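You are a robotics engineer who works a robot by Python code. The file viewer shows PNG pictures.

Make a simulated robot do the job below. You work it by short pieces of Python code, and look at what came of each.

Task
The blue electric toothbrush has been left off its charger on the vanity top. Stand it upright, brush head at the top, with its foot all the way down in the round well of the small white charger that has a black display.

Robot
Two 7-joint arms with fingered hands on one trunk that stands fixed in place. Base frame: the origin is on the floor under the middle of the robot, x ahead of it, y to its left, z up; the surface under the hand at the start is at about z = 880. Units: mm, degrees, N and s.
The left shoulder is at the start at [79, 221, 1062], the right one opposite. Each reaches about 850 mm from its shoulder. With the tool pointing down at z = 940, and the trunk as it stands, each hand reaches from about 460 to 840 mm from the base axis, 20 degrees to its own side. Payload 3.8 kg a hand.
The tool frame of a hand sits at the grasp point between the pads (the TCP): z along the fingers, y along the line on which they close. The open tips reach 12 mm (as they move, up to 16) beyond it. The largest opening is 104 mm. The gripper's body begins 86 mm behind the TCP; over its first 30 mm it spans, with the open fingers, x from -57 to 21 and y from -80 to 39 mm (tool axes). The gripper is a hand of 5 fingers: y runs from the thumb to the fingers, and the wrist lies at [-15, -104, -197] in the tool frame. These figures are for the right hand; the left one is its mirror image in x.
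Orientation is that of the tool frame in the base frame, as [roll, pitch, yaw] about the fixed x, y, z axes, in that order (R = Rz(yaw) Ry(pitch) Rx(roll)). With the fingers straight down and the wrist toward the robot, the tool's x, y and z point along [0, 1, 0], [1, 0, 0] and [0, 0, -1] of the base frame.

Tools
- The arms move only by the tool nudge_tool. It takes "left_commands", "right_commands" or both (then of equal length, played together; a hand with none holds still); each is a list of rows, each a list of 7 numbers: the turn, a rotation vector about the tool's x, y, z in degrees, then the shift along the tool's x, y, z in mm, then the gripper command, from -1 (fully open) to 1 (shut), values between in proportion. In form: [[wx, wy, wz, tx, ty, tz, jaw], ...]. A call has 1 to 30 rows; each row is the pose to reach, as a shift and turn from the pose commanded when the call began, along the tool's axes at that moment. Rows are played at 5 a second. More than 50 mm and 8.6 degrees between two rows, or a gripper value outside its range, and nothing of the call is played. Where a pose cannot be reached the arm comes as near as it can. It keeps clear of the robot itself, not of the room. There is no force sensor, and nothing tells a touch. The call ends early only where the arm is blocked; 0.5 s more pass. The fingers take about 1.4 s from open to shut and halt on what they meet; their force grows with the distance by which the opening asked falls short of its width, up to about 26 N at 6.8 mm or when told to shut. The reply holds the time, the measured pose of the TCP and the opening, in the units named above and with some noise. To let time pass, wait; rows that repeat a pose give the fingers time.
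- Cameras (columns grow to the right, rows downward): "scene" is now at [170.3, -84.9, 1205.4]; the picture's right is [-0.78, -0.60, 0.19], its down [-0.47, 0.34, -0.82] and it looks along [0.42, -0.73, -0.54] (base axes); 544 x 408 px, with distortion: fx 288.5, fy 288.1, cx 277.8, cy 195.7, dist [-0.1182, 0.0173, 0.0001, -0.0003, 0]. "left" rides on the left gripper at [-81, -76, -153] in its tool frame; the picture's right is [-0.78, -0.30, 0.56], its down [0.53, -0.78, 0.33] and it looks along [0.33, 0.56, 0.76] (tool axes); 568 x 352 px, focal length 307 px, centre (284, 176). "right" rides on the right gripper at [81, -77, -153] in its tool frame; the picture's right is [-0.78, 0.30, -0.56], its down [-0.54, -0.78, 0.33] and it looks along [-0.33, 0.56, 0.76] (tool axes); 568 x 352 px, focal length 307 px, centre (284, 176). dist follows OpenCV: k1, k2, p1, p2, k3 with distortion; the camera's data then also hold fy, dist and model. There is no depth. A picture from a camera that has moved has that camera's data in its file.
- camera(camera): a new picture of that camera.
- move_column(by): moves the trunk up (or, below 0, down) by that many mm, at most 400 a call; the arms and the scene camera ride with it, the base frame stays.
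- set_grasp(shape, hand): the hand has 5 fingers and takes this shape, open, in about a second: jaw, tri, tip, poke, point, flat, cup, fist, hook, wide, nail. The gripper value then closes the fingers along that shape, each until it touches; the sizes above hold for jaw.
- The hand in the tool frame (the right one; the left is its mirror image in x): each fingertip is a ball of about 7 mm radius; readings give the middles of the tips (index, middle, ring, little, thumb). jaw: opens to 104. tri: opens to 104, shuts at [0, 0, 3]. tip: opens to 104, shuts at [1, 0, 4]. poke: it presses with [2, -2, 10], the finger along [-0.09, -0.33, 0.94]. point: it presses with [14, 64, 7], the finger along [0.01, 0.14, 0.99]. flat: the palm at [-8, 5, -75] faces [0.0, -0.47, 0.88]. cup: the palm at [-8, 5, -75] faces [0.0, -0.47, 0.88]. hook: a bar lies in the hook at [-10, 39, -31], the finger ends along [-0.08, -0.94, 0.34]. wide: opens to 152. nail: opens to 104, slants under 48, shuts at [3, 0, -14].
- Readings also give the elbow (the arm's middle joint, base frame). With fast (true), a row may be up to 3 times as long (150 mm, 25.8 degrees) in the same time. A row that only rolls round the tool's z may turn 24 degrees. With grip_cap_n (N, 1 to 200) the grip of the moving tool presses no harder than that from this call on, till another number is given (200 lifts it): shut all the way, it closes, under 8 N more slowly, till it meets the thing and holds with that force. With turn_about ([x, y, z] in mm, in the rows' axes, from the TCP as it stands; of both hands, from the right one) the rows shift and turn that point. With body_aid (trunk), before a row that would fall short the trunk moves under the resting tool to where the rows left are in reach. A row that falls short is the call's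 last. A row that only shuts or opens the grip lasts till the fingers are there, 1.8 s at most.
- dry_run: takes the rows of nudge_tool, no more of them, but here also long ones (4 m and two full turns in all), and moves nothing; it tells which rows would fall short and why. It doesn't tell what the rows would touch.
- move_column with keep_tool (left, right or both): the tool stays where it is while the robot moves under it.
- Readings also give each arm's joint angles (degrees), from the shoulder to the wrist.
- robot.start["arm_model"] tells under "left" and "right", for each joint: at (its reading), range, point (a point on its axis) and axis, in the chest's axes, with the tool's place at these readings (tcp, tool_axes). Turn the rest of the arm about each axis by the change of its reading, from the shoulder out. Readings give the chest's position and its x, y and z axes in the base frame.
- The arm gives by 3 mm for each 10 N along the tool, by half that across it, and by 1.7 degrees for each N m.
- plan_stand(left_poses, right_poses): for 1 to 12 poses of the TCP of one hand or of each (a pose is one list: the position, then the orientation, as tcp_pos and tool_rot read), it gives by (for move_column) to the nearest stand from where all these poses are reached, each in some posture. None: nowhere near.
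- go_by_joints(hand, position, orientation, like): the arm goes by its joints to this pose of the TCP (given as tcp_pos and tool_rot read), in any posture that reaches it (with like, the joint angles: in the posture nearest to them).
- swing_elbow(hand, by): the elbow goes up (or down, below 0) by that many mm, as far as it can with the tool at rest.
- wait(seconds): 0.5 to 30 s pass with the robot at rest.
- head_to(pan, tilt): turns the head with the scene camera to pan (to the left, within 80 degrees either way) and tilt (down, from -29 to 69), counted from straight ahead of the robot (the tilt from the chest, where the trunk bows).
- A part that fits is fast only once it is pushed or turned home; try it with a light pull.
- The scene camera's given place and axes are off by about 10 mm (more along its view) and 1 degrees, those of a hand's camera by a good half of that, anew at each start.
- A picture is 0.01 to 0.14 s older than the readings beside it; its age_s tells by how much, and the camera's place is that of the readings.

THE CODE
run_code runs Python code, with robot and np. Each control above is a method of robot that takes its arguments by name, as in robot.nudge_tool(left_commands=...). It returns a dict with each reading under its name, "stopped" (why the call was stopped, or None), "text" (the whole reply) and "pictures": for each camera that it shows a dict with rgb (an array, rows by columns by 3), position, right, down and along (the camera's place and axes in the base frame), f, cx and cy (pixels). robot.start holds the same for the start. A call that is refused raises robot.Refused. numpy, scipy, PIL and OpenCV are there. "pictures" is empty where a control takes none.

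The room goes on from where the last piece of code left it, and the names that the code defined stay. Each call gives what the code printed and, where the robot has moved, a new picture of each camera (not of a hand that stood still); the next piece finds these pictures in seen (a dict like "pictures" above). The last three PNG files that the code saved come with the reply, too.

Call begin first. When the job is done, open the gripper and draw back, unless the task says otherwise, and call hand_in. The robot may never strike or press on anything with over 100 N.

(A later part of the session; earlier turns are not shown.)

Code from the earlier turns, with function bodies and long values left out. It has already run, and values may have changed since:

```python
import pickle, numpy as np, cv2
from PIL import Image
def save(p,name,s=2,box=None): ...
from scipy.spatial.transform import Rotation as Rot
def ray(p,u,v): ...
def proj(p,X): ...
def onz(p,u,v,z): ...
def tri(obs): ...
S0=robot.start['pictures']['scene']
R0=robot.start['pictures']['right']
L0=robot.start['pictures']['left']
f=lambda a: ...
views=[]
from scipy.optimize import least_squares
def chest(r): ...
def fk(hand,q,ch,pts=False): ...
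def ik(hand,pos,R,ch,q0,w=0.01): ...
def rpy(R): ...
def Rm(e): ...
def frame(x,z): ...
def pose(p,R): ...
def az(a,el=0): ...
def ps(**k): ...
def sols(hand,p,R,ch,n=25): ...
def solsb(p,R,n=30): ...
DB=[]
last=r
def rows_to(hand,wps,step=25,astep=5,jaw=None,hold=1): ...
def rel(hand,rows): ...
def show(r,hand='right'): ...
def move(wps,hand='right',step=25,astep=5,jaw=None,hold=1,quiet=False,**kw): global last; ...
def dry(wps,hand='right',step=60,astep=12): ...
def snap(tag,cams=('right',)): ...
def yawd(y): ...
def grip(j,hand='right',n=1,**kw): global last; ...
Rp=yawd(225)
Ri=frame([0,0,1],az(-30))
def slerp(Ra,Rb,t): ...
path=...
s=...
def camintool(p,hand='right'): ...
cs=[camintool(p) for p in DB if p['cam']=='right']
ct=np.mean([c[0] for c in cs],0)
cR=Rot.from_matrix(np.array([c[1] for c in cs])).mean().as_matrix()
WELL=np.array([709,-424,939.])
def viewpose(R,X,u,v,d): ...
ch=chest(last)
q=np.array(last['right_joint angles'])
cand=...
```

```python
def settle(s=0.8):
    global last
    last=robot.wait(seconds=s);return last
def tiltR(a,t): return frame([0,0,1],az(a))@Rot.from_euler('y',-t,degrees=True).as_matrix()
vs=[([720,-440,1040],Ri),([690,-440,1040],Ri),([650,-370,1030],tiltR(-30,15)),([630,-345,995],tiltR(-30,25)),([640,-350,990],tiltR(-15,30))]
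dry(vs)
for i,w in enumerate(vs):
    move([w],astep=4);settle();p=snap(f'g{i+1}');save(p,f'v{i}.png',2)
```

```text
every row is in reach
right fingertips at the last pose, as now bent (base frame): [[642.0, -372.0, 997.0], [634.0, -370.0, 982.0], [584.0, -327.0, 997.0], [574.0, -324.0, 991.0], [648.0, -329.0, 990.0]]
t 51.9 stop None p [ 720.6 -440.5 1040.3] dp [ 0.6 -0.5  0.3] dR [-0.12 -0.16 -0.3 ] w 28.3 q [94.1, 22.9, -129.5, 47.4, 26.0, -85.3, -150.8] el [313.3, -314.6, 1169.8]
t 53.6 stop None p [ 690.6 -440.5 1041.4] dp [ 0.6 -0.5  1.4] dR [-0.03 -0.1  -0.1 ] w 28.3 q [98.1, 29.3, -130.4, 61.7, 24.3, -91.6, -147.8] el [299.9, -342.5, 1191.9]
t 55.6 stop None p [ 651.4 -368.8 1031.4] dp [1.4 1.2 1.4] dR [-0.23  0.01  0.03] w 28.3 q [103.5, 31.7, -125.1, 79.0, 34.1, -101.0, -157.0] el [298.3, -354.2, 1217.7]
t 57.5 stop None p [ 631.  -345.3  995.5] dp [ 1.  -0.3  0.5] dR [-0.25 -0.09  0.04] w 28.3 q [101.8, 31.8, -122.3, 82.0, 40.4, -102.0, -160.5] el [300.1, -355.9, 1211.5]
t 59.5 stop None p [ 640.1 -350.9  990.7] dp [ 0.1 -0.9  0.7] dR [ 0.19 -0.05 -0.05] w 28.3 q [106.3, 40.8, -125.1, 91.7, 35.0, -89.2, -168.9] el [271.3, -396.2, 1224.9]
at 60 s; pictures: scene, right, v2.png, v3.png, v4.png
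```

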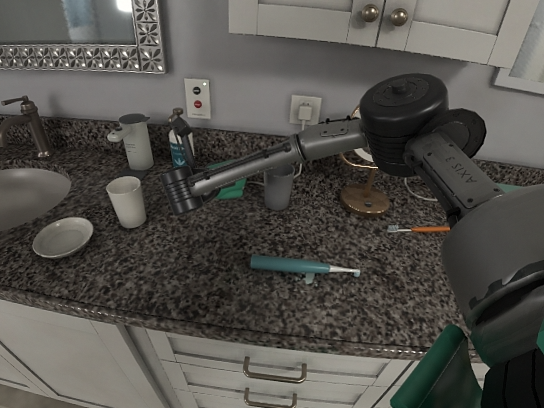

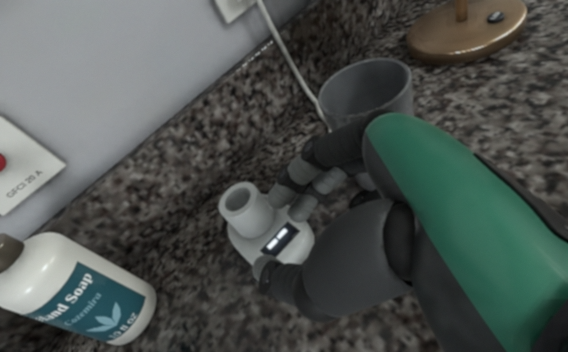

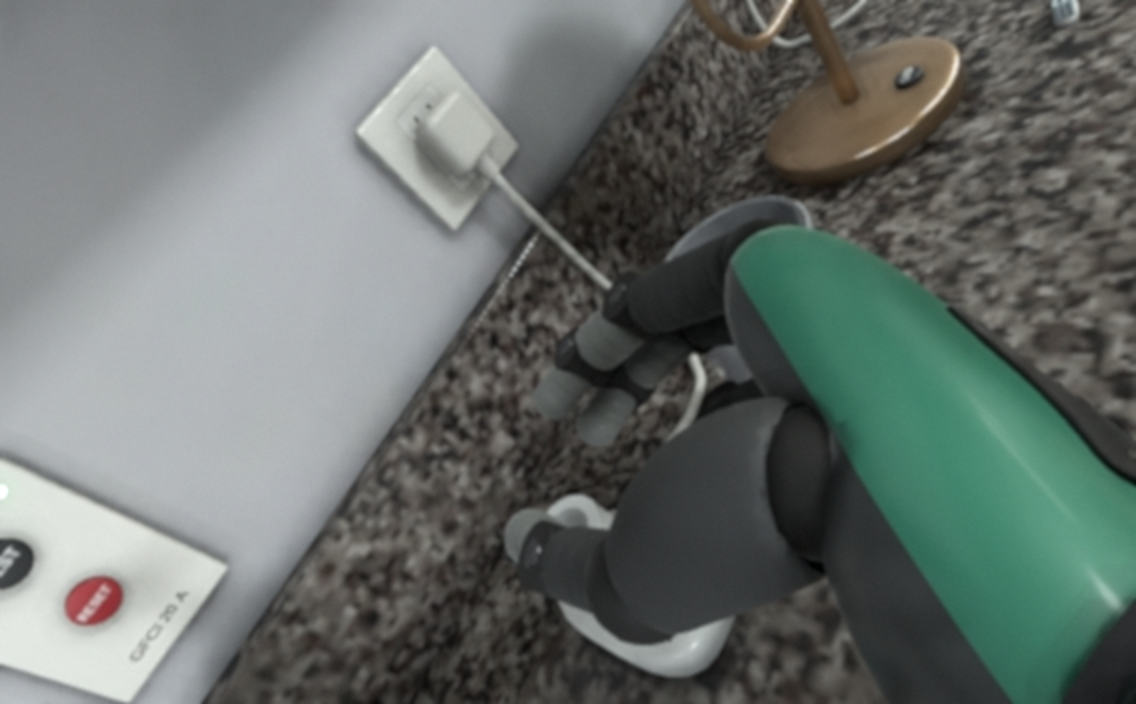

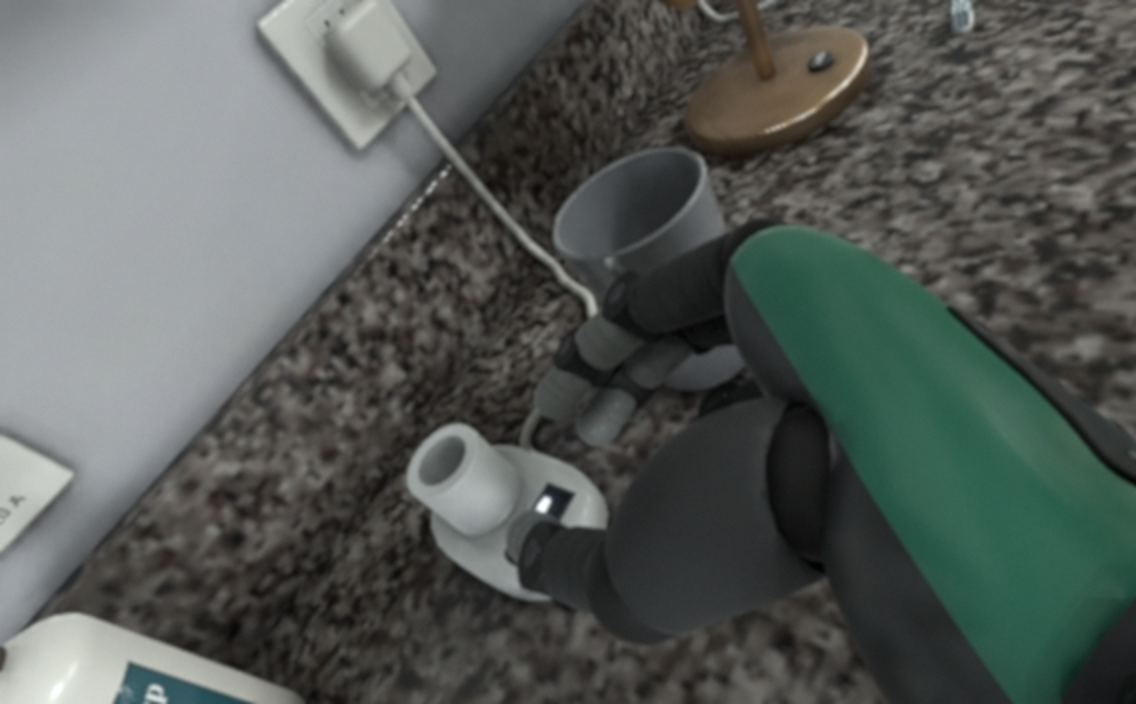

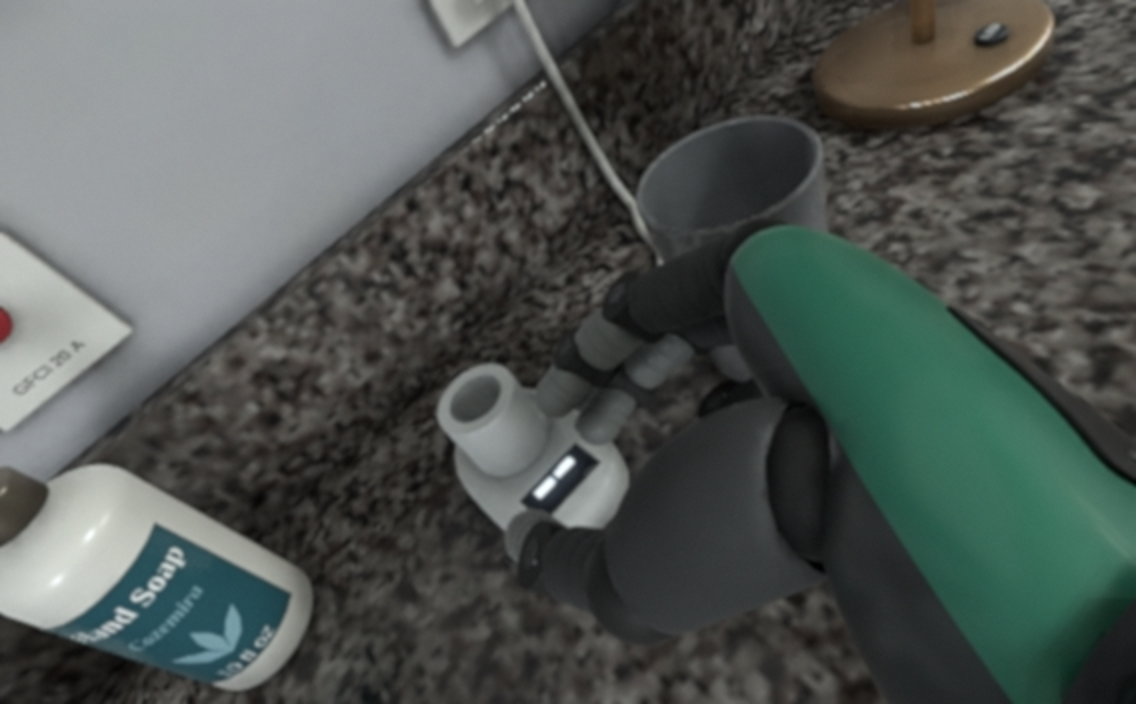

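```python
move([([590,-355,1060],Ri)]+path[::-1][1:]+[([385,-360,1000],Rp)],astep=4);settle();snap('h0')
vs=[([400,-370,1040],yawd(180)),([470,-380,1060],yawd(130)),([600,-400,1070],yawd(90)),([660,-420,1030],yawd(90)),([700,-440,1030],yawd(75))]
dry(vs)
```

```text
t 69.7 stop None p [ 384.7 -359.6 1002.3] dp [-0.3  0.4  2.3] dR [-0.21  0.07  0.  ] w 28.3 q [102.2, 73.5, -98.2, 91.2, 125.3, -104.8, -113.3] el [145.6, -495.7, 1210.3]
every row is in reach
right fingertips at the last pose, as now bent (base frame): [[722.0, -438.0, 1028.0], [718.0, -454.0, 1028.0], [687.0, -462.0, 1087.0], [683.0, -473.0, 1093.0], [679.0, -434.0, 1029.0]]
at 71 s; pictures: scene, right
```

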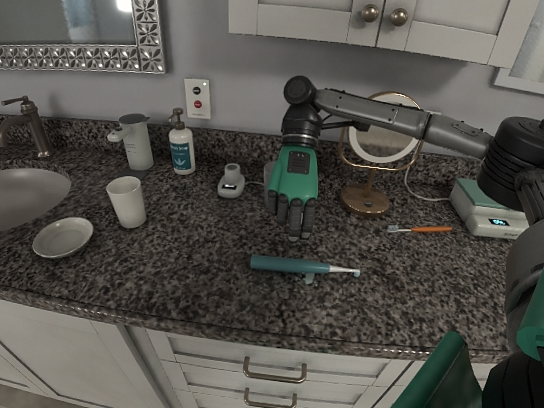

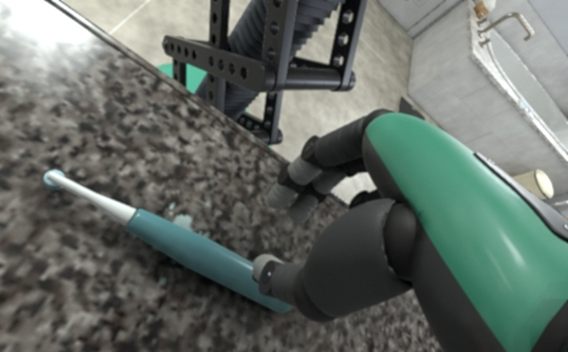

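```python
vs=[([400,-370,1040],yawd(180)),([470,-380,1060],yawd(130)),([600,-400,1070],yawd(90)),([655,-445,1030],yawd(90)),([650,-440,1025],yawd(60))]
for i,w in enumerate(vs):
    move([w],astep=5);settle();p=snap(f'h{i+1}');save(p,f'v{i}.png',2)
```

```text
t 72.9 stop None p [ 401.  -369.4 1040.5] dp [1.  0.6 0.5] dR [ 0.1  0.2 -0.2] w 28.3 q [103.6, 85.1, -92.2, 96.6, 127.5, -87.9, -76.9] el [90.1, -509.7, 1203.4]
t 76.1 stop None p [ 470.3 -379.4 1060.6] dp [0.3 0.6 0.6] dR [-0.22 -0.05 -0.1 ] w 28.3 q [103.0, 87.3, -88.0, 101.9, 108.5, -66.1, -27.4] el [79.8, -511.4, 1204.0]
t 79.4 stop None p [ 599.6 -399.8 1072.3] dp [-0.4  0.2  2.3] dR [-0.  -0.2  0. ] w 28.3 q [102.5, 67.1, -87.9, 83.5, 80.7, -63.5, 18.5] el [175.4, -479.9, 1214.3]
t 81.5 stop None p [ 655.5 -443.9 1030.9] dp [0.5 1.1 0.9] dR [ 0.1 -0.1 -0. ] w 28.3 q [96.7, 56.6, -86.5, 59.9, 86.1, -57.3, 3.8] el [223.1, -448.9, 1200.8]
t 84.0 stop None p [ 651.2 -441.2 1026.6] dp [ 1.2 -1.2  1.6] dR [-0.06 -0.31 -0.1 ] w 28.3 q [98.4, 55.3, -91.7, 68.1, 64.5, -65.2, 48.5] el [224.3, -443.6, 1212.9]
at 85 s; pictures: scene, right, v2.png, v3.png, v4.png
```

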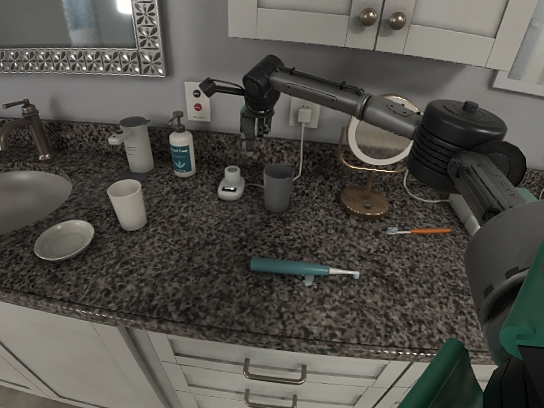

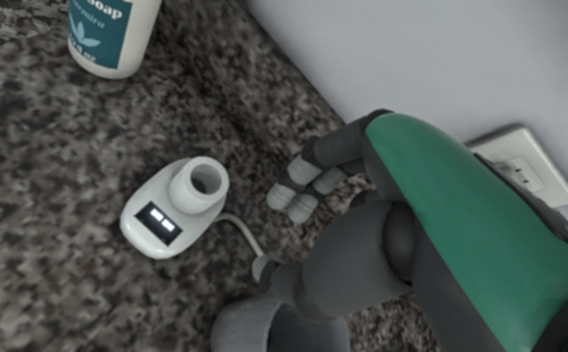

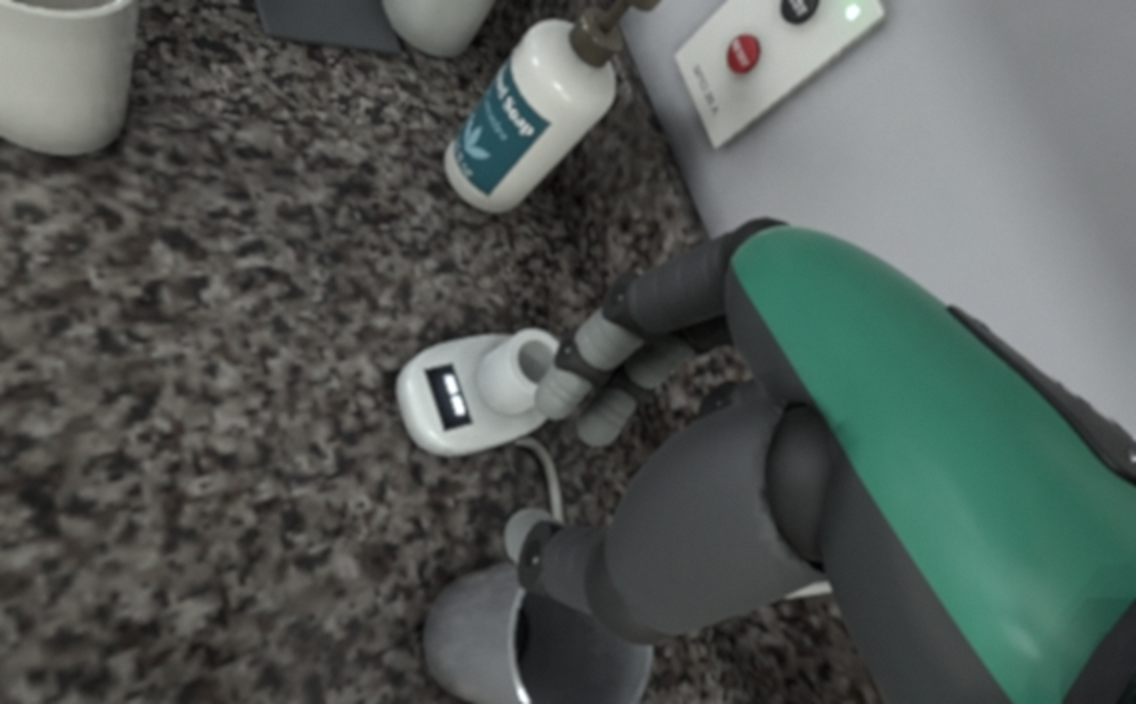

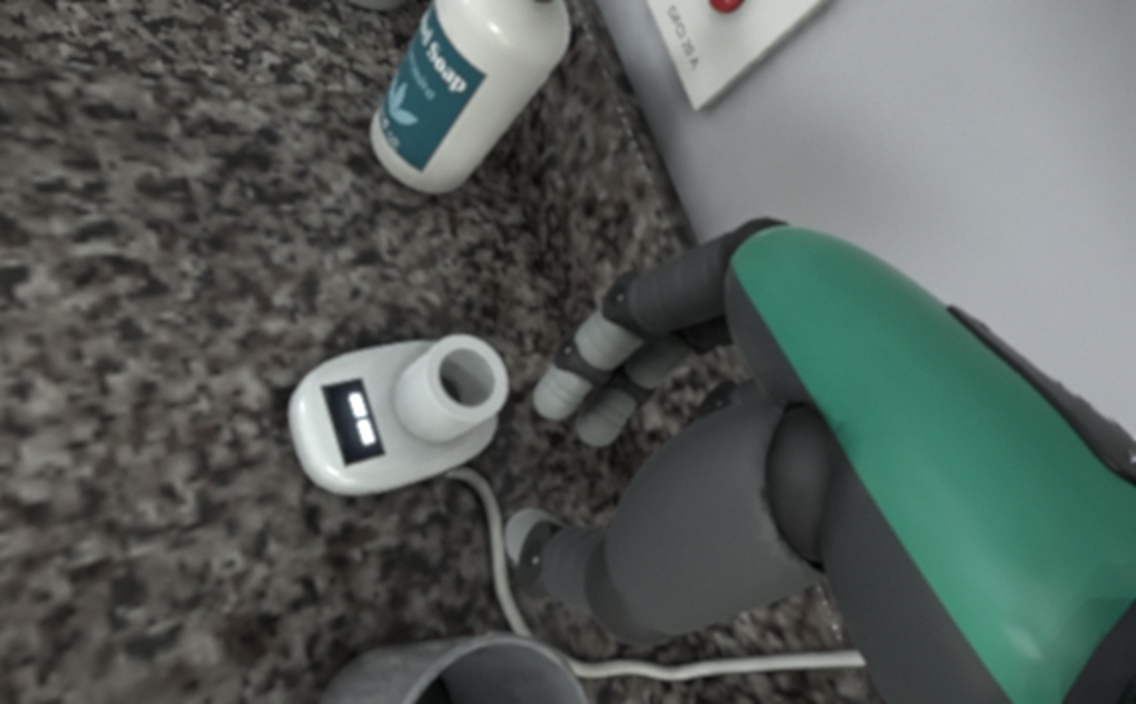

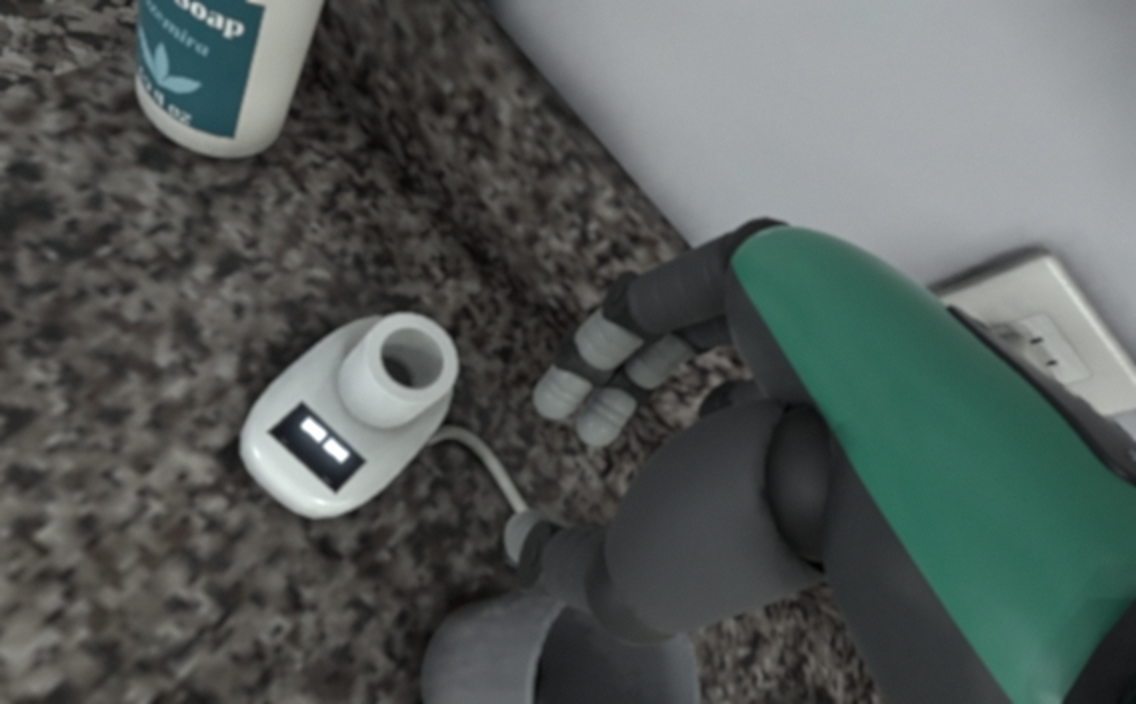

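```python
for v_,t in zip(views+[S0],['s_a','s_b','s_c','s_0']):
    d=dict(v_);d['tag']=t;d['cam']='scene';DB.append(d)
d=dict(R0);d['tag']='r_0';d['cam']='right';DB.append(d)
d=dict(L0);d['tag']='l_0';d['cam']='left';DB.append(d)
CAL={'right':np.zeros(6),'scene':np.zeros(6),'left':np.zeros(6)}
def cal(p,c=None,extra=None):
    c=CAL[p['cam']] if c is None else c
    if extra is not None: c=c+extra
    A=np.stack([p['right'],p['down'],p['along']],1);U,_,Vt=np.linalg.svd(A);A=U@Vt
    q=dict(p);q['position']=p['position']+A@c[:3];B=A@Rot.from_rotvec(np.radians(c[3:])).as_matrix()
    q['right'],q['down'],q['along']=B.T;return q
X0,Y0,NX,NY=100,-800,850,850
gx,gy=np.meshgrid(np.arange(NX)+X0,np.arange(NY)+Y0)
handmask=np.full((352,568),255,np.uint8)
cv2.fillPoly(handmask,[np.array([(260,205),(280,140),(370,100),(430,105),(568,205),(568,352),(220,352),(222,320),(248,255)])],0)
nrm=np.array([.7,-.714])
def rect(p,z):
    q=cal(p);P=np.stack([gx.ravel(),gy.ravel(),np.full(gx.size,z)],1)
    dep=(P-q['position'])@q['along'];uv=proj(q,P)
    dist=np.linalg.norm(P-q['position'],axis=1)
    ok=(dep>50)&(dep/dist>0.6)
    uv[~ok]=-100
    mx=uv[:,0].reshape(NY,NX).astype(np.float32);my=uv[:,1].reshape(NY,NX).astype(np.float32)
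    g=cv2.cvtColor(p['rgb'],cv2.COLOR_RGB2GRAY).astype(np.float32)
    im=cv2.remap(g,mx,my,cv2.INTER_CUBIC)
    m0=handmask if p['cam']=='right' else (handmask[:,::-1].copy() if p['cam']=='left' else np.full(g.shape,255,np.uint8))
    m=cv2.remap(m0,mx,my,cv2.INTER_NEAREST)>0
    nn=gx*nrm[0]+gy*nrm[1];m&=(nn>395)&(nn<900)
    m&=((q['position'][2]-z)/dist.reshape(NY,NX)>0.38)
    im=np.log(np.maximum(im,0)+20);im=cv2.GaussianBlur(im,(0,0),1.5)-cv2.GaussianBlur(im,(0,0),7)
    return im,m
def match(ids,z,S=22,H=20,stepp=28,thr=.72):
    RR={i:rect(DB[i],z) for i in ids};EM={i:cv2.erode(RR[i][1].astype(np.uint8),np.ones((2*H+1,2*H+1)))>0 for i in ids}
    out=[]
    for y in range(H+S,NY-H-S,stepp):
        for x in range(H+S,NX-H-S,stepp):
            vs=[i for i in ids if EM[i][y,x]]
            if len(vs)<2: continue
            best=[]
            vs.sort(key=lambda i:np.linalg.norm(DB[i]['position']-[x+X0,y+Y0,z]))
            for ref in vs[:3]:
                T=RR[ref][0][y-H:y+H+1,x-H:x+H+1];obs=[(ref,x,y)]
                if T.std()>0.2 or T.std()<0.03: continue
                for i in vs:
                    if i==ref: continue
                    c=cv2.matchTemplate(RR[i][0][y-H-S:y+H+S+1,x-H-S:x+H+S+1],T,cv2.TM_CCOEFF_NORMED)
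                    b,a=np.unravel_index(c.argmax(),c.shape)
                    if c[b,a]<thr or min(a,b)<1 or max(a,b)>2*S-1: continue
                    da=.5*(c[b,a-1]-c[b,a+1])/(c[b,a-1]-2*c[b,a]+c[b,a+1]);db=.5*(c[b-1,a]-c[b+1,a])/(c[b-1,a]-2*c[b,a]+c[b+1,a])
                    obs.append((i,x+a+da-S,y+b+db-S))
                if len(obs)>len(best): best=obs
            if len(best)>1: out.append([(i,*proj(cal(DB[i]),[a+X0,b+Y0,z])[0]) for i,a,b in best])
    return out
ids=[i for i,p in enumerate(DB) if not p['tag'].startswith('shape')]
import time;t0=time.time()
tr=match(ids,872);print(len(tr),sum(map(len,tr)),time.time()-t0)
from collections import Counter
cn=Counter(o[0] for t in tr for o in t);print({DB[i]['tag']+DB[i]['cam'][0]:n for i,n in sorted(cn.items())})
```

```text
478 4008 15.443155527114868
{'c0r': 227, 'c0s': 405, 'c1r': 180, 'c2r': 148, 'c3r': 82, 'd1r': 26, 'd2r': 28, 'e1r': 66, 'e2r': 128, 'e3r': 57, 'e4r': 32, 'f1r': 27, 'f1s': 319, 'f2r': 11, 'f2s': 327, 'g1r': 5, 'g2r': 12, 'g3r': 34, 'g4r': 47, 'g5r': 38, 'h0r': 27, 'h1r': 32, 'h2r': 120, 'h3r': 98, 'h4r': 64, 'h5r': 40, 's_as': 242, 's_bs': 371, 's_cs': 204, 's_0s': 342, 'r_0r': 155, 'l_0l': 114}
at 85 s; pictures: none, as the robot has not moved
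```

```python
from scipy.sparse import lil_matrix
def BA(tr,z0=872,sp=.5,sr=.12):
    vid=sorted({o[0] for t in tr for o in t});vi={i:k for k,i in enumerate(vid)}
    O=np.array([(k,*o) for k,t in enumerate(tr) for o in t]);T=O[:,0].astype(int);V=O[:,1].astype(int);UV=O[:,2:]
    P0=np.array([np.mean([onz(cal(DB[i]),u,v,z0)[:2] for i,u,v in t],0) for t in tr])
    cams=['right','scene','left'];nv=len(vid);o1=19;o2=o1+6*nv
    x0=np.r_[np.concatenate([CAL[c] for c in cams]),z0,np.zeros(6*nv),P0.ravel()]
    sel={i:np.where(V==i)[0] for i in vid}
    def res(x):
        P=np.c_[x[o2:].reshape(-1,2),np.full(len(tr),x[18])];E=np.zeros_like(UV)
        for i in vid:
            k=cams.index(DB[i]['cam']);q=cal(DB[i],x[6*k:6*k+6],x[o1+6*vi[i]:o1+6*vi[i]+6])
            E[sel[i]]=proj(q,P[T[sel[i]]])-UV[sel[i]]
        E=E/0.3;n=np.linalg.norm(E,axis=1,keepdims=True)+1e-9
        E=E*np.sqrt(4*np.log1p(n*n/4))/n
        return np.r_[E.ravel(),(x[o1:o2].reshape(-1,6)/[sp,sp,sp,sr,sr,sr]).ravel(),x[:18]/np.tile([8,8,8,1,1,1],3)]
    J=lil_matrix((2*len(O)+6*nv+18,len(x0)),dtype=int)
    for n,(t,i) in enumerate(zip(T,V)):
        k=cams.index(DB[i]['cam']);cols=list(range(6*k,6*k+6))+[18]+list(range(o1+6*vi[i],o1+6*vi[i]+6))+[o2+2*t,o2+2*t+1]
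        J[2*n,cols]=1;J[2*n+1,cols]=1
    for k in range(6*nv): J[2*len(O)+k,o1+k]=1
    for k in range(18): J[2*len(O)+6*nv+k,k]=1
    from scipy.optimize._numdiff import approx_derivative,group_columns
    from scipy.sparse.linalg import spsolve
    import scipy.sparse as sps
    J=J.tocsr();gr=group_columns(J);x=x0.copy()
    for it in range(25):
        f0=res(x);Jm=approx_derivative(res,x,method='2-point',abs_step=1e-5,sparsity=(J,gr),f0=f0)
        Hh=(Jm.T@Jm).tocsc();dx=spsolve(Hh+1e-6*sps.eye(len(x)),-Jm.T@f0)
        a=1
        while (res(x+a*dx)**2).sum()>(f0**2).sum() and a>.01:a/=2
        x=x+a*dx
        if np.abs(a*dx[:o2]).max()<2e-3:break
    E=res(x)[:2*len(O)].reshape(-1,2)*.3
    print('it',it,'median err',np.median(np.linalg.norm(E,axis=1)),'z',x[18])
    cov=np.linalg.inv(Hh.toarray())
    print('sd',np.sqrt(np.diag(cov))[:19])
    for k,c in enumerate(cams): CAL[c]=x[6*k:6*k+6].copy();print(c,CAL[c])
    for i in vid: DB[i]['ex']=x[o1+6*vi[i]:o1+6*vi[i]+6].copy()
    ex=x[o1:o2].reshape(-1,6);print('ex rms',np.sqrt((ex**2).mean(0)))
    return x[18]
t0=time.time();ZC=BA(tr);print(time.time()-t0)
for p in DB:
    if 'ex' in p: print(p['tag'],p['cam'],p['ex'])
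```

```text
it 23 median err 0.0655942517235429 z 880.3008280083245
sd [0.26 0.25 0.34 0.03 0.04 0.04 0.37 0.39 0.45 0.05 0.06 0.05 0.83 0.86
 0.71 0.14 0.14 0.13 0.48]
right [ 3.14  0.8   4.05 -0.17  0.01  0.23]
scene [-4.96 -8.74 10.9   0.31  0.25 -0.62]
left [-0.64  1.7   7.57  0.08 -0.02  0.07]
ex rms [0.45 0.32 0.56 0.07 0.08 0.06]
12.355177402496338
c0 right [-0.02  0.05 -0.08  0.   -0.07  0.03]
c0 scene [ 0.07  0.24  0.02 -0.    0.02 -0.01]
c1 right [-0.65  0.01  1.21 -0.04 -0.07 -0.08]
c2 right [ 0.1  -0.32  0.63  0.09  0.05  0.04]
c3 right [ 0.45 -0.4   1.1  -0.09  0.06  0.01]
d1 right [ 0.15  0.2  -0.45 -0.07  0.01 -0.03]
d2 right [-0.37 -0.18 -0.66  0.02 -0.12  0.1 ]
e1 right [ 1.04 -0.13 -0.23  0.18  0.04 -0.04]
e2 right [-1.13 -0.29  1.42  0.08 -0.03 -0.03]
e3 right [ 0.16  0.12 -0.01 -0.06  0.08 -0.  ]
e4 right [-0.18  0.09  0.    0.09  0.06 -0.02]
f1 right [-0.28 -0.29  0.19  0.03  0.    0.09]
f1 scene [-0.06  0.21  0.16 -0.01  0.02 -0.  ]
f2 right [ 0.01  0.08 -0.05 -0.02  0.03 -0.01]
f2 scene [-0.    0.19  0.02 -0.    0.03 -0.  ]
g1 right [ 0.36  0.51 -0.02 -0.2   0.12  0.18]
g2 right [ 0.24 -0.02 -0.11  0.03  0.14  0.09]
g3 right [-0.18  0.05 -0.18 -0.09 -0.16 -0.1 ]
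g4 right [-0.33 -0.79 -0.58  0.01  0.04 -0.09]
g5 right [ 0.5  -0.01  0.03  0.01  0.12 -0.06]
h0 right [-0.07 -0.09 -0.56  0.06 -0.09  0.09]
h1 right [-0.2   0.18  0.21 -0.05 -0.05 -0.03]
h2 right [ 0.47  0.64  0.01 -0.    0.01 -0.02]
h3 right [ 0.51  0.47 -0.13 -0.01  0.05 -0.11]
h4 right [ 0.21  0.26 -0.97  0.01  0.04  0.05]
h5 right [-0.93  0.25 -0.18 -0.06 -0.24 -0.07]
s_a scene [ 0.28 -0.8  -0.67 -0.02 -0.02 -0.03]
s_b scene [-0.21  0.23  0.06  0.02 -0.01  0.01]
s_c scene [-0.8  -0.1   1.11  0.04 -0.03  0.04]
s_0 scene [ 0.71 -0.01 -0.65 -0.02 -0.   -0.01]
r_0 right [ 0.15 -0.4  -0.58  0.07 -0.02  0.01]
l_0 left [-0.    0.01  0.03  0.   -0.    0.  ]
at 85 s; pictures: none, as the robot has not moved
```

```python
from scipy.ndimage import map_coordinates,gaussian_filter1d
def C_(p): return cal(p,extra=p.get('ex'))
def tag(t,c='right'): return [p for p in DB if p['tag']==t and p['cam']==c][-1]
def circ(c,r,n=48):
    a=np.linspace(0,2*np.pi,n,endpoint=False);return np.c_[c[0]+r*np.cos(a),c[1]+r*np.sin(a),np.full(n,c[2])]
def crop(p,ctr,curves=(),h=45,s=6,pts=()):
    q=C_(p);u,v=proj(q,ctr)[0].round().astype(int)
    im=cv2.copyMakeBorder(p['rgb'],300,300,300,300,cv2.BORDER_CONSTANT)[v-h+300:v+h+300,u-h+300:u+h+300]
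    im=cv2.resize(im,None,fx=s,fy=s,interpolation=cv2.INTER_CUBIC)
    for k,cv in enumerate(curves):
        for a in (proj(q,cv)-[u-h,v-h]+.5)*s-.5: cv2.circle(im,tuple(a.round().astype(int)),1,[(255,0,0),(0,255,0),(255,255,0),(0,128,255),(255,0,255)][k%5],-1)
    cv2.putText(im,p['tag'],(4,16),0,.6,(255,255,0),1)
    return im
def grid(ims,n=3):
    ims=list(ims)+[np.zeros_like(ims[0])]*(-len(ims)%n)
    return np.vstack([np.hstack(ims[i:i+n]) for i in range(0,len(ims),n)])
W0,e=tri([(C_(tag('h5')),412/2,357/2),(C_(tag('h4')),467/2,377/2),(C_(tag('g5')),476/2,400/2),(C_(tag('g4')),442/2,461/2)]);print(W0,e)
def edges(p,P,Nn,sign,L=3,ch=None,sig=.6):
    # P: 3D points, Nn: 3D points displaced outward; returns subpixel edge pts
    q=C_(p);a=proj(q,P);t=np.roll(a,-1,0)-np.roll(a,1,0);n=np.c_[t[:,1],-t[:,0]];n/=np.linalg.norm(n,axis=1,keepdims=True)
    n*=np.sign(((proj(q,Nn)-a)*n).sum(1))[:,None]
    g=p['rgb'].astype(float).mean(2);s=np.arange(-L,L+.01,.1)
    pr=map_coordinates(g,[a[:,1,None]+n[:,1,None]*s,a[:,0,None]+n[:,0,None]*s],order=3,mode='nearest')
    d=sign*gaussian_filter1d(pr,sig*10/2,order=1,axis=1)*10;k=d.argmax(1)
    return a+n*s[k,None],n,d.max(1)*((k>3)&(k<len(s)-4))
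def fitcirc(ps,x,sign,thr=6,fixc=False):
    for it in range(3):
        D=[(C_(p),*edges(p,circ(x[:3],x[3]),circ(x[:3],x[3]+1),sign,L=3 if it<1 else 2)) for p in ps]
        def res(y): return np.concatenate([(((proj(q,circ(y[:3],y[3]))-e)*n).sum(1))[w>thr] for q,e,n,w in D]+[(y[:2]-x[:2])*(100 if fixc else 0)])
        s=least_squares(res,x,loss='cauchy',f_scale=.3);x=s.x
    print(x,len(s.fun),np.median(abs(s.fun)));return x
ps_=[tag(t) for t in('h5','h4','g5','g4','c1','f2')]
inn=fitcirc(ps_[:4],np.r_[W0,14.5],1);out=fitcirc(ps_[:4],np.r_[W0,21],-1,thr=12)
Image.fromarray(grid([crop(p,inn[:3],[circ(inn[:3],inn[3]),circ(out[:3],out[3]),circ(inn[:3]-[0,0,35],inn[3])],h=40) for p in ps_])).save('a.png')
Image.fromarray(grid([crop(p,inn[:3],h=40) for p in ps_])).save('b.png')
```

```text
[ 714.29 -430.88  936.76] [0.1, 0.4, 0.2, 0.2]
[ 713.29 -429.93  939.51   13.66] 194 0.189899719768526
[ 712.97 -429.6   940.09   20.9 ] 133 0.1948002477562932
at 85 s; pictures: a.png, b.png
```

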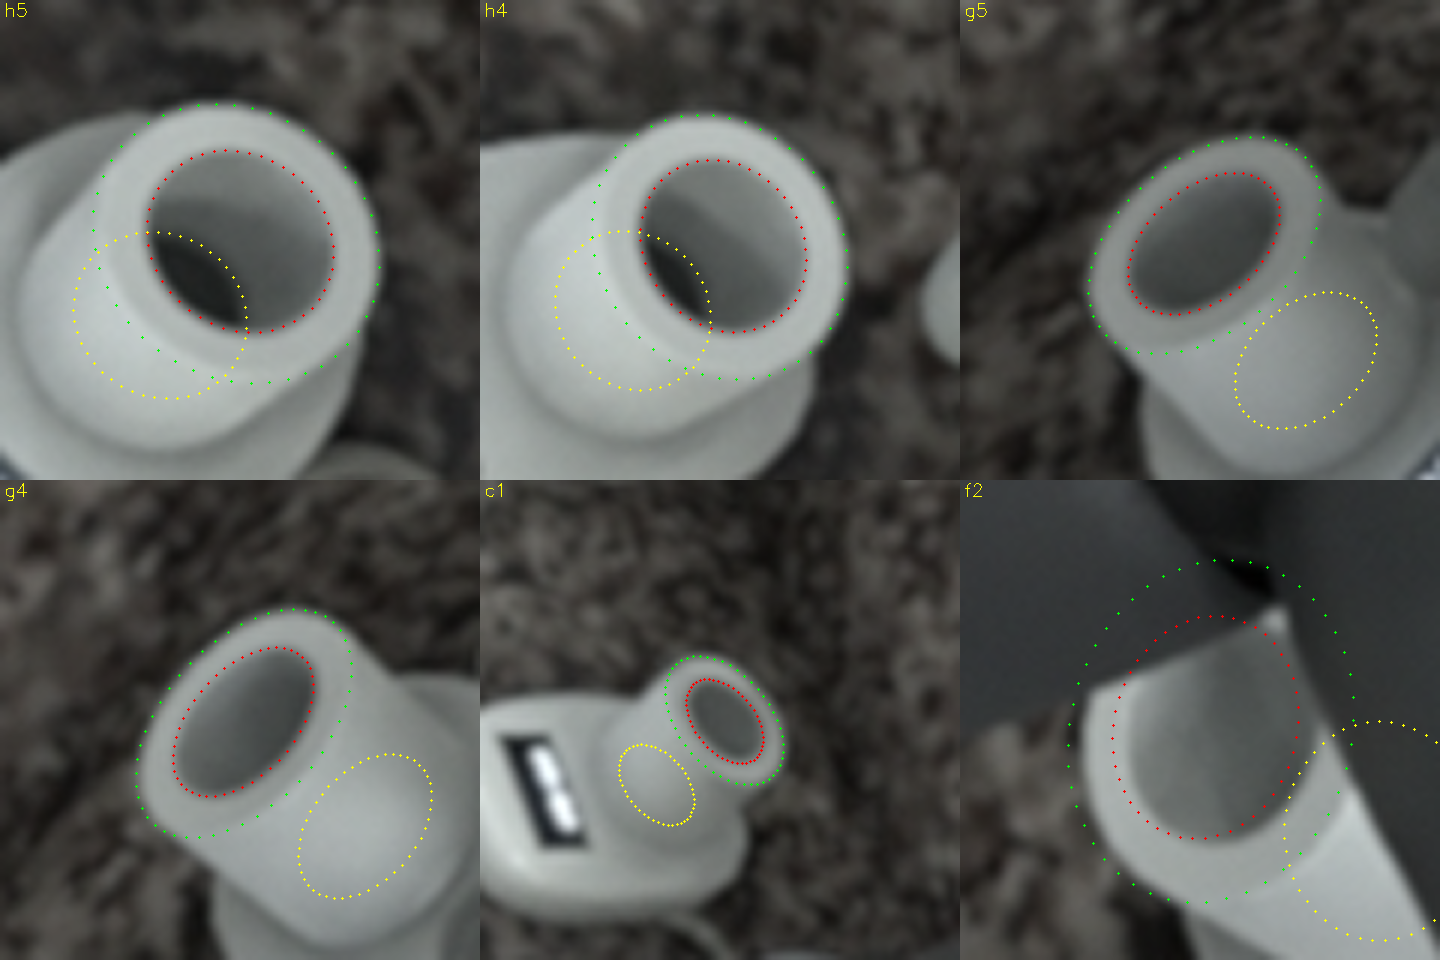

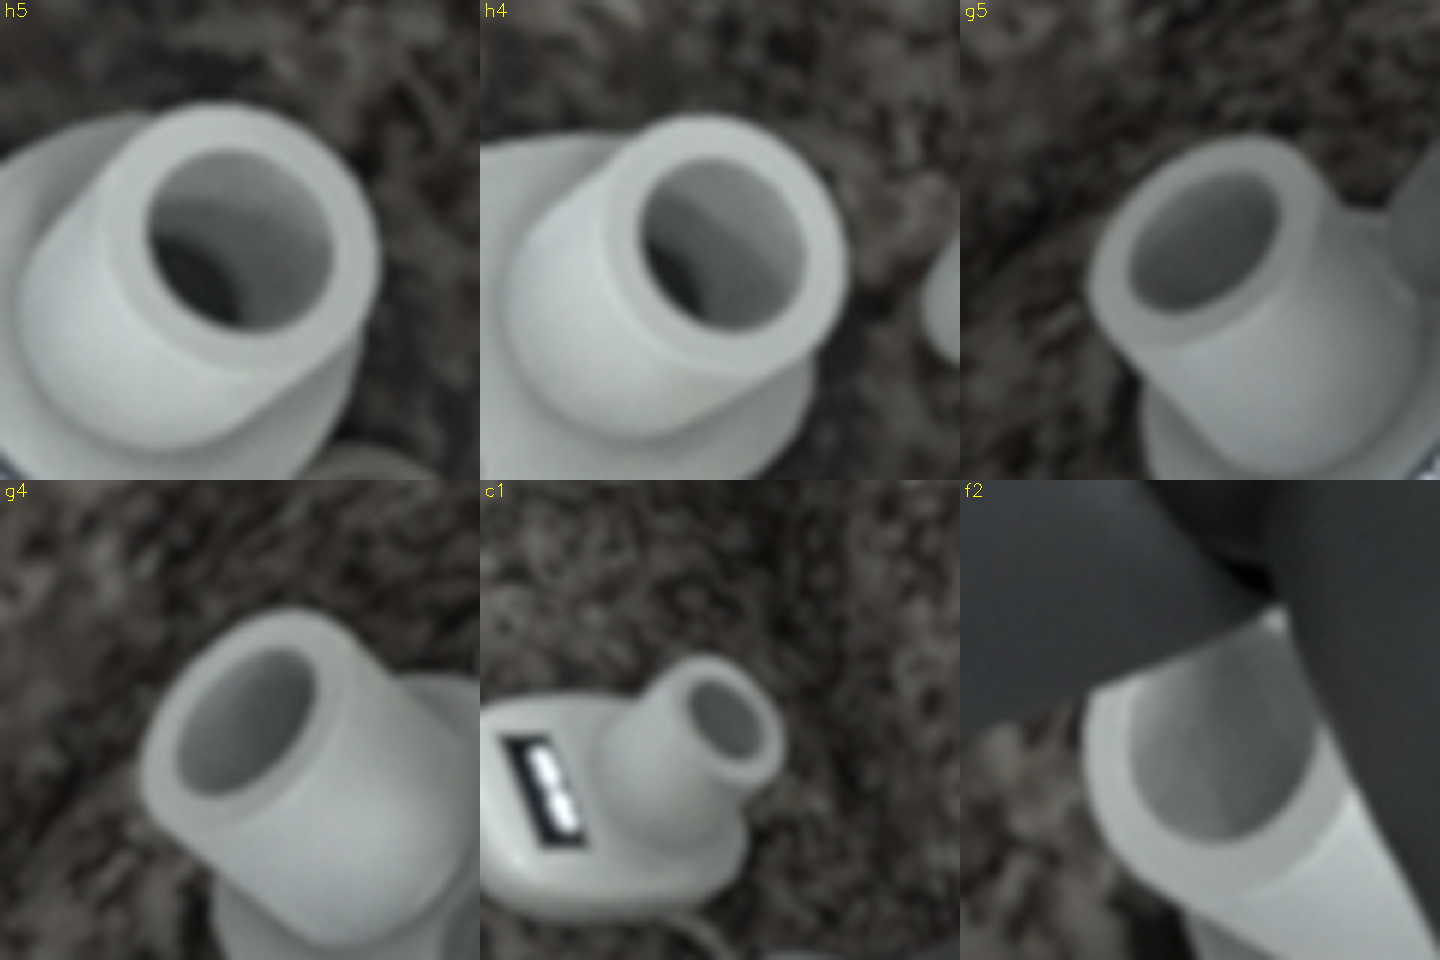

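```python
hm=np.full((352,568),255,np.uint8)
cv2.fillPoly(hm,[np.array([(262,205),(280,155),(310,132),(370,108),(430,112),(568,220),(568,352),(436,352),(409,293),(385,305),(335,323),(300,320),(256,297),(248,255),(300,250),(305,228)])],0)
def edges(p,P,Nn,sign,L=3,sig=.6,gam=1.0):
    q=C_(p);a=proj(q,P);t=np.roll(a,-1,0)-np.roll(a,1,0);n=np.c_[t[:,1],-t[:,0]];n/=np.linalg.norm(n,axis=1,keepdims=True)
    n*=np.sign(((proj(q,Nn)-a)*n).sum(1))[:,None]
    g=p['rgb'].astype(float).mean(2);g=128*(g/128)**gam;s=np.arange(-L-1,L+1.01,.1)
    pr=map_coordinates(g,[a[:,1,None]+n[:,1,None]*s,a[:,0,None]+n[:,0,None]*s],order=3,mode='nearest')
    d=sign*gaussian_filter1d(pr,sig*10/2,order=1,axis=1)*10;k=d.argmax(1)
    e=a+n*s[k,None];ok=(k>8)&(k<len(s)-9)
    if p['cam']=='right': ok&=map_coordinates(hm,[e[:,1],e[:,0]],order=0)>0
    return e,n,d.max(1)*ok
ps_=[tag(t) for t in('h5','h4','g5','g4','c1','f2','g1','g2','e4')]
for p in ps_[:4]:
    print(p['tag'],end=' ');x=fitcirc([p],np.r_[W0,13.8],1)
inn=fitcirc(ps_,np.r_[W0,13.8],1)
out=fitcirc(ps_,np.r_[inn[:3],20.5],-1,thr=12)
Image.fromarray(grid([crop(p,inn[:3],[circ(inn[:3],inn[3]),circ(out[:3],out[3]),circ(inn[:3]-[0,0,37],inn[3])],h=40,s=5) for p in ps_])).save('a.png')
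```

```text
h5 [ 1644.82 -1402.53 -1515.67   155.68] 50 0.09707371784767266
h4 [ 645.34 -397.48 1062.37    6.7 ] 50 0.09499443010316044
g5 [ 600.64 -291.79 1091.75    2.89] 50 0.08953668419613842
g4 [ 643.42 -326.87 1035.61    6.62] 50 0.10155095869570036
[ 713.21 -429.89  939.63   13.6 ] 285 0.1994898603708819
[ 712.86 -429.55  940.36   20.85] 188 0.19779679378388967
at 85 s; pictures: a.png
```

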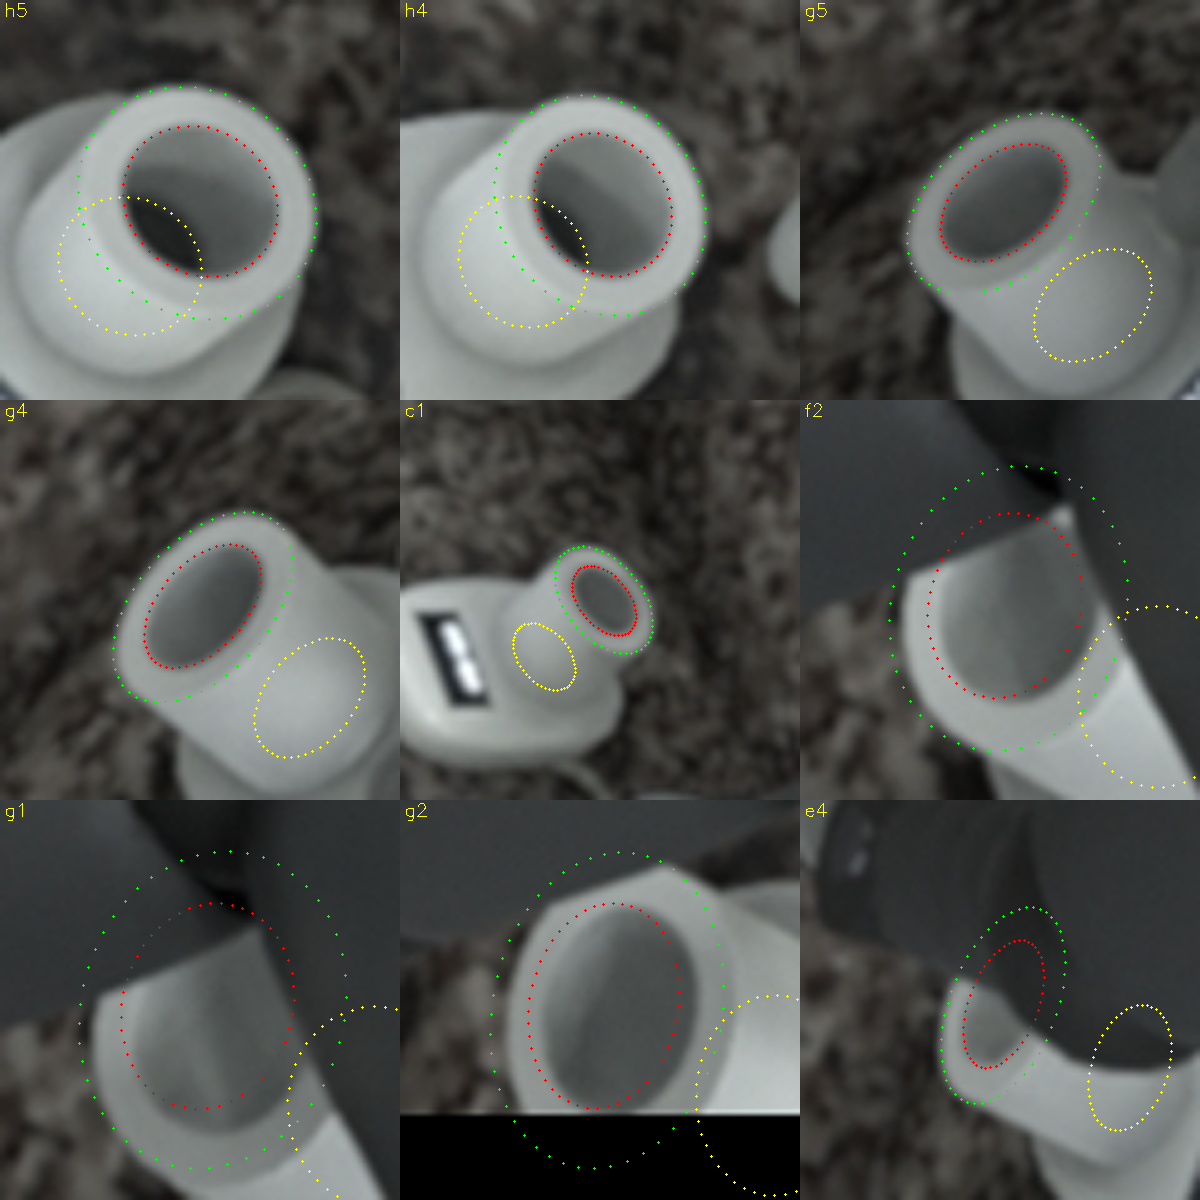

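```python
for p in DB:
    if p['cam']=='right' and p['tag'][0] in 'gh':
        c=camintool(p);print(p['tag'],c[0],np.degrees(Rot.from_matrix(cR.T@c[1]).as_rotvec()),p['age_s'])
# warp reference view onto f2/g1/g2 through the counter plane
def warp(src,dst,z):
    q=C_(dst);u,v=np.meshgrid(np.arange(568),np.arange(352))
    d=(u[...,None]-q['cx'])/q['f']*q['right']+(v[...,None]-q['cy'])/q['f']*q['down']+q['along']
    P=q['position']+d*((z-q['position'][2])/d[...,2:])
    uv=proj(C_(src),P.reshape(-1,3)).reshape(352,568,2).astype(np.float32)
    return cv2.remap(src['rgb'],uv[...,0],uv[...,1],cv2.INTER_CUBIC)
ims=[]
for t in('f2','g1','g2'):
    a=tag(t)['rgb'];b=warp(tag('h5'),tag(t),ZC)
    ims+=[cv2.resize(np.clip(x[250:,230:450]*1.5,0,255).astype(np.uint8),None,fx=3,fy=3,interpolation=cv2.INTER_CUBIC) for x in(a,b)]
Image.fromarray(grid(ims,2)).save('a.png')
save(tag('g1'),'b.png');save(tag('g2'),'c.png')
```

```text
g1 [  80.93  -77.75 -154.72] [ 0.1  -0.01  0.03] 0.021
g2 [  79.53  -76.69 -153.76] [-0.02  0.06 -0.02] 0.036
g3 [  78.92  -75.64 -154.42] [0.04 0.03 0.04] 0.034
g4 [  79.03  -76.27 -151.83] [-0.05  0.01  0.04] 0.032
g5 [  80.95  -77.21 -152.73] [-0.07 -0.25  0.1 ] 0.03
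h0 [  80.83  -74.79 -149.85] [-0.16  0.08 -0.1 ] 0.019
h1 [  82.34  -74.82 -153.63] [-0.09 -0.1  -0.06] 0.016
h2 [  84.2   -76.35 -152.21] [-0.09  0.16 -0.08] 0.046
h3 [  83.3   -76.87 -150.67] [ 0.06 -0.04  0.11] 0.026
h4 [  81.7   -76.97 -150.57] [ 0.08 -0.06 -0.03] 0.024
h5 [  80.81  -77.69 -151.87] [0.04 0.07 0.04] 0.021
at 85 s; pictures: a.png, b.png, c.png
```

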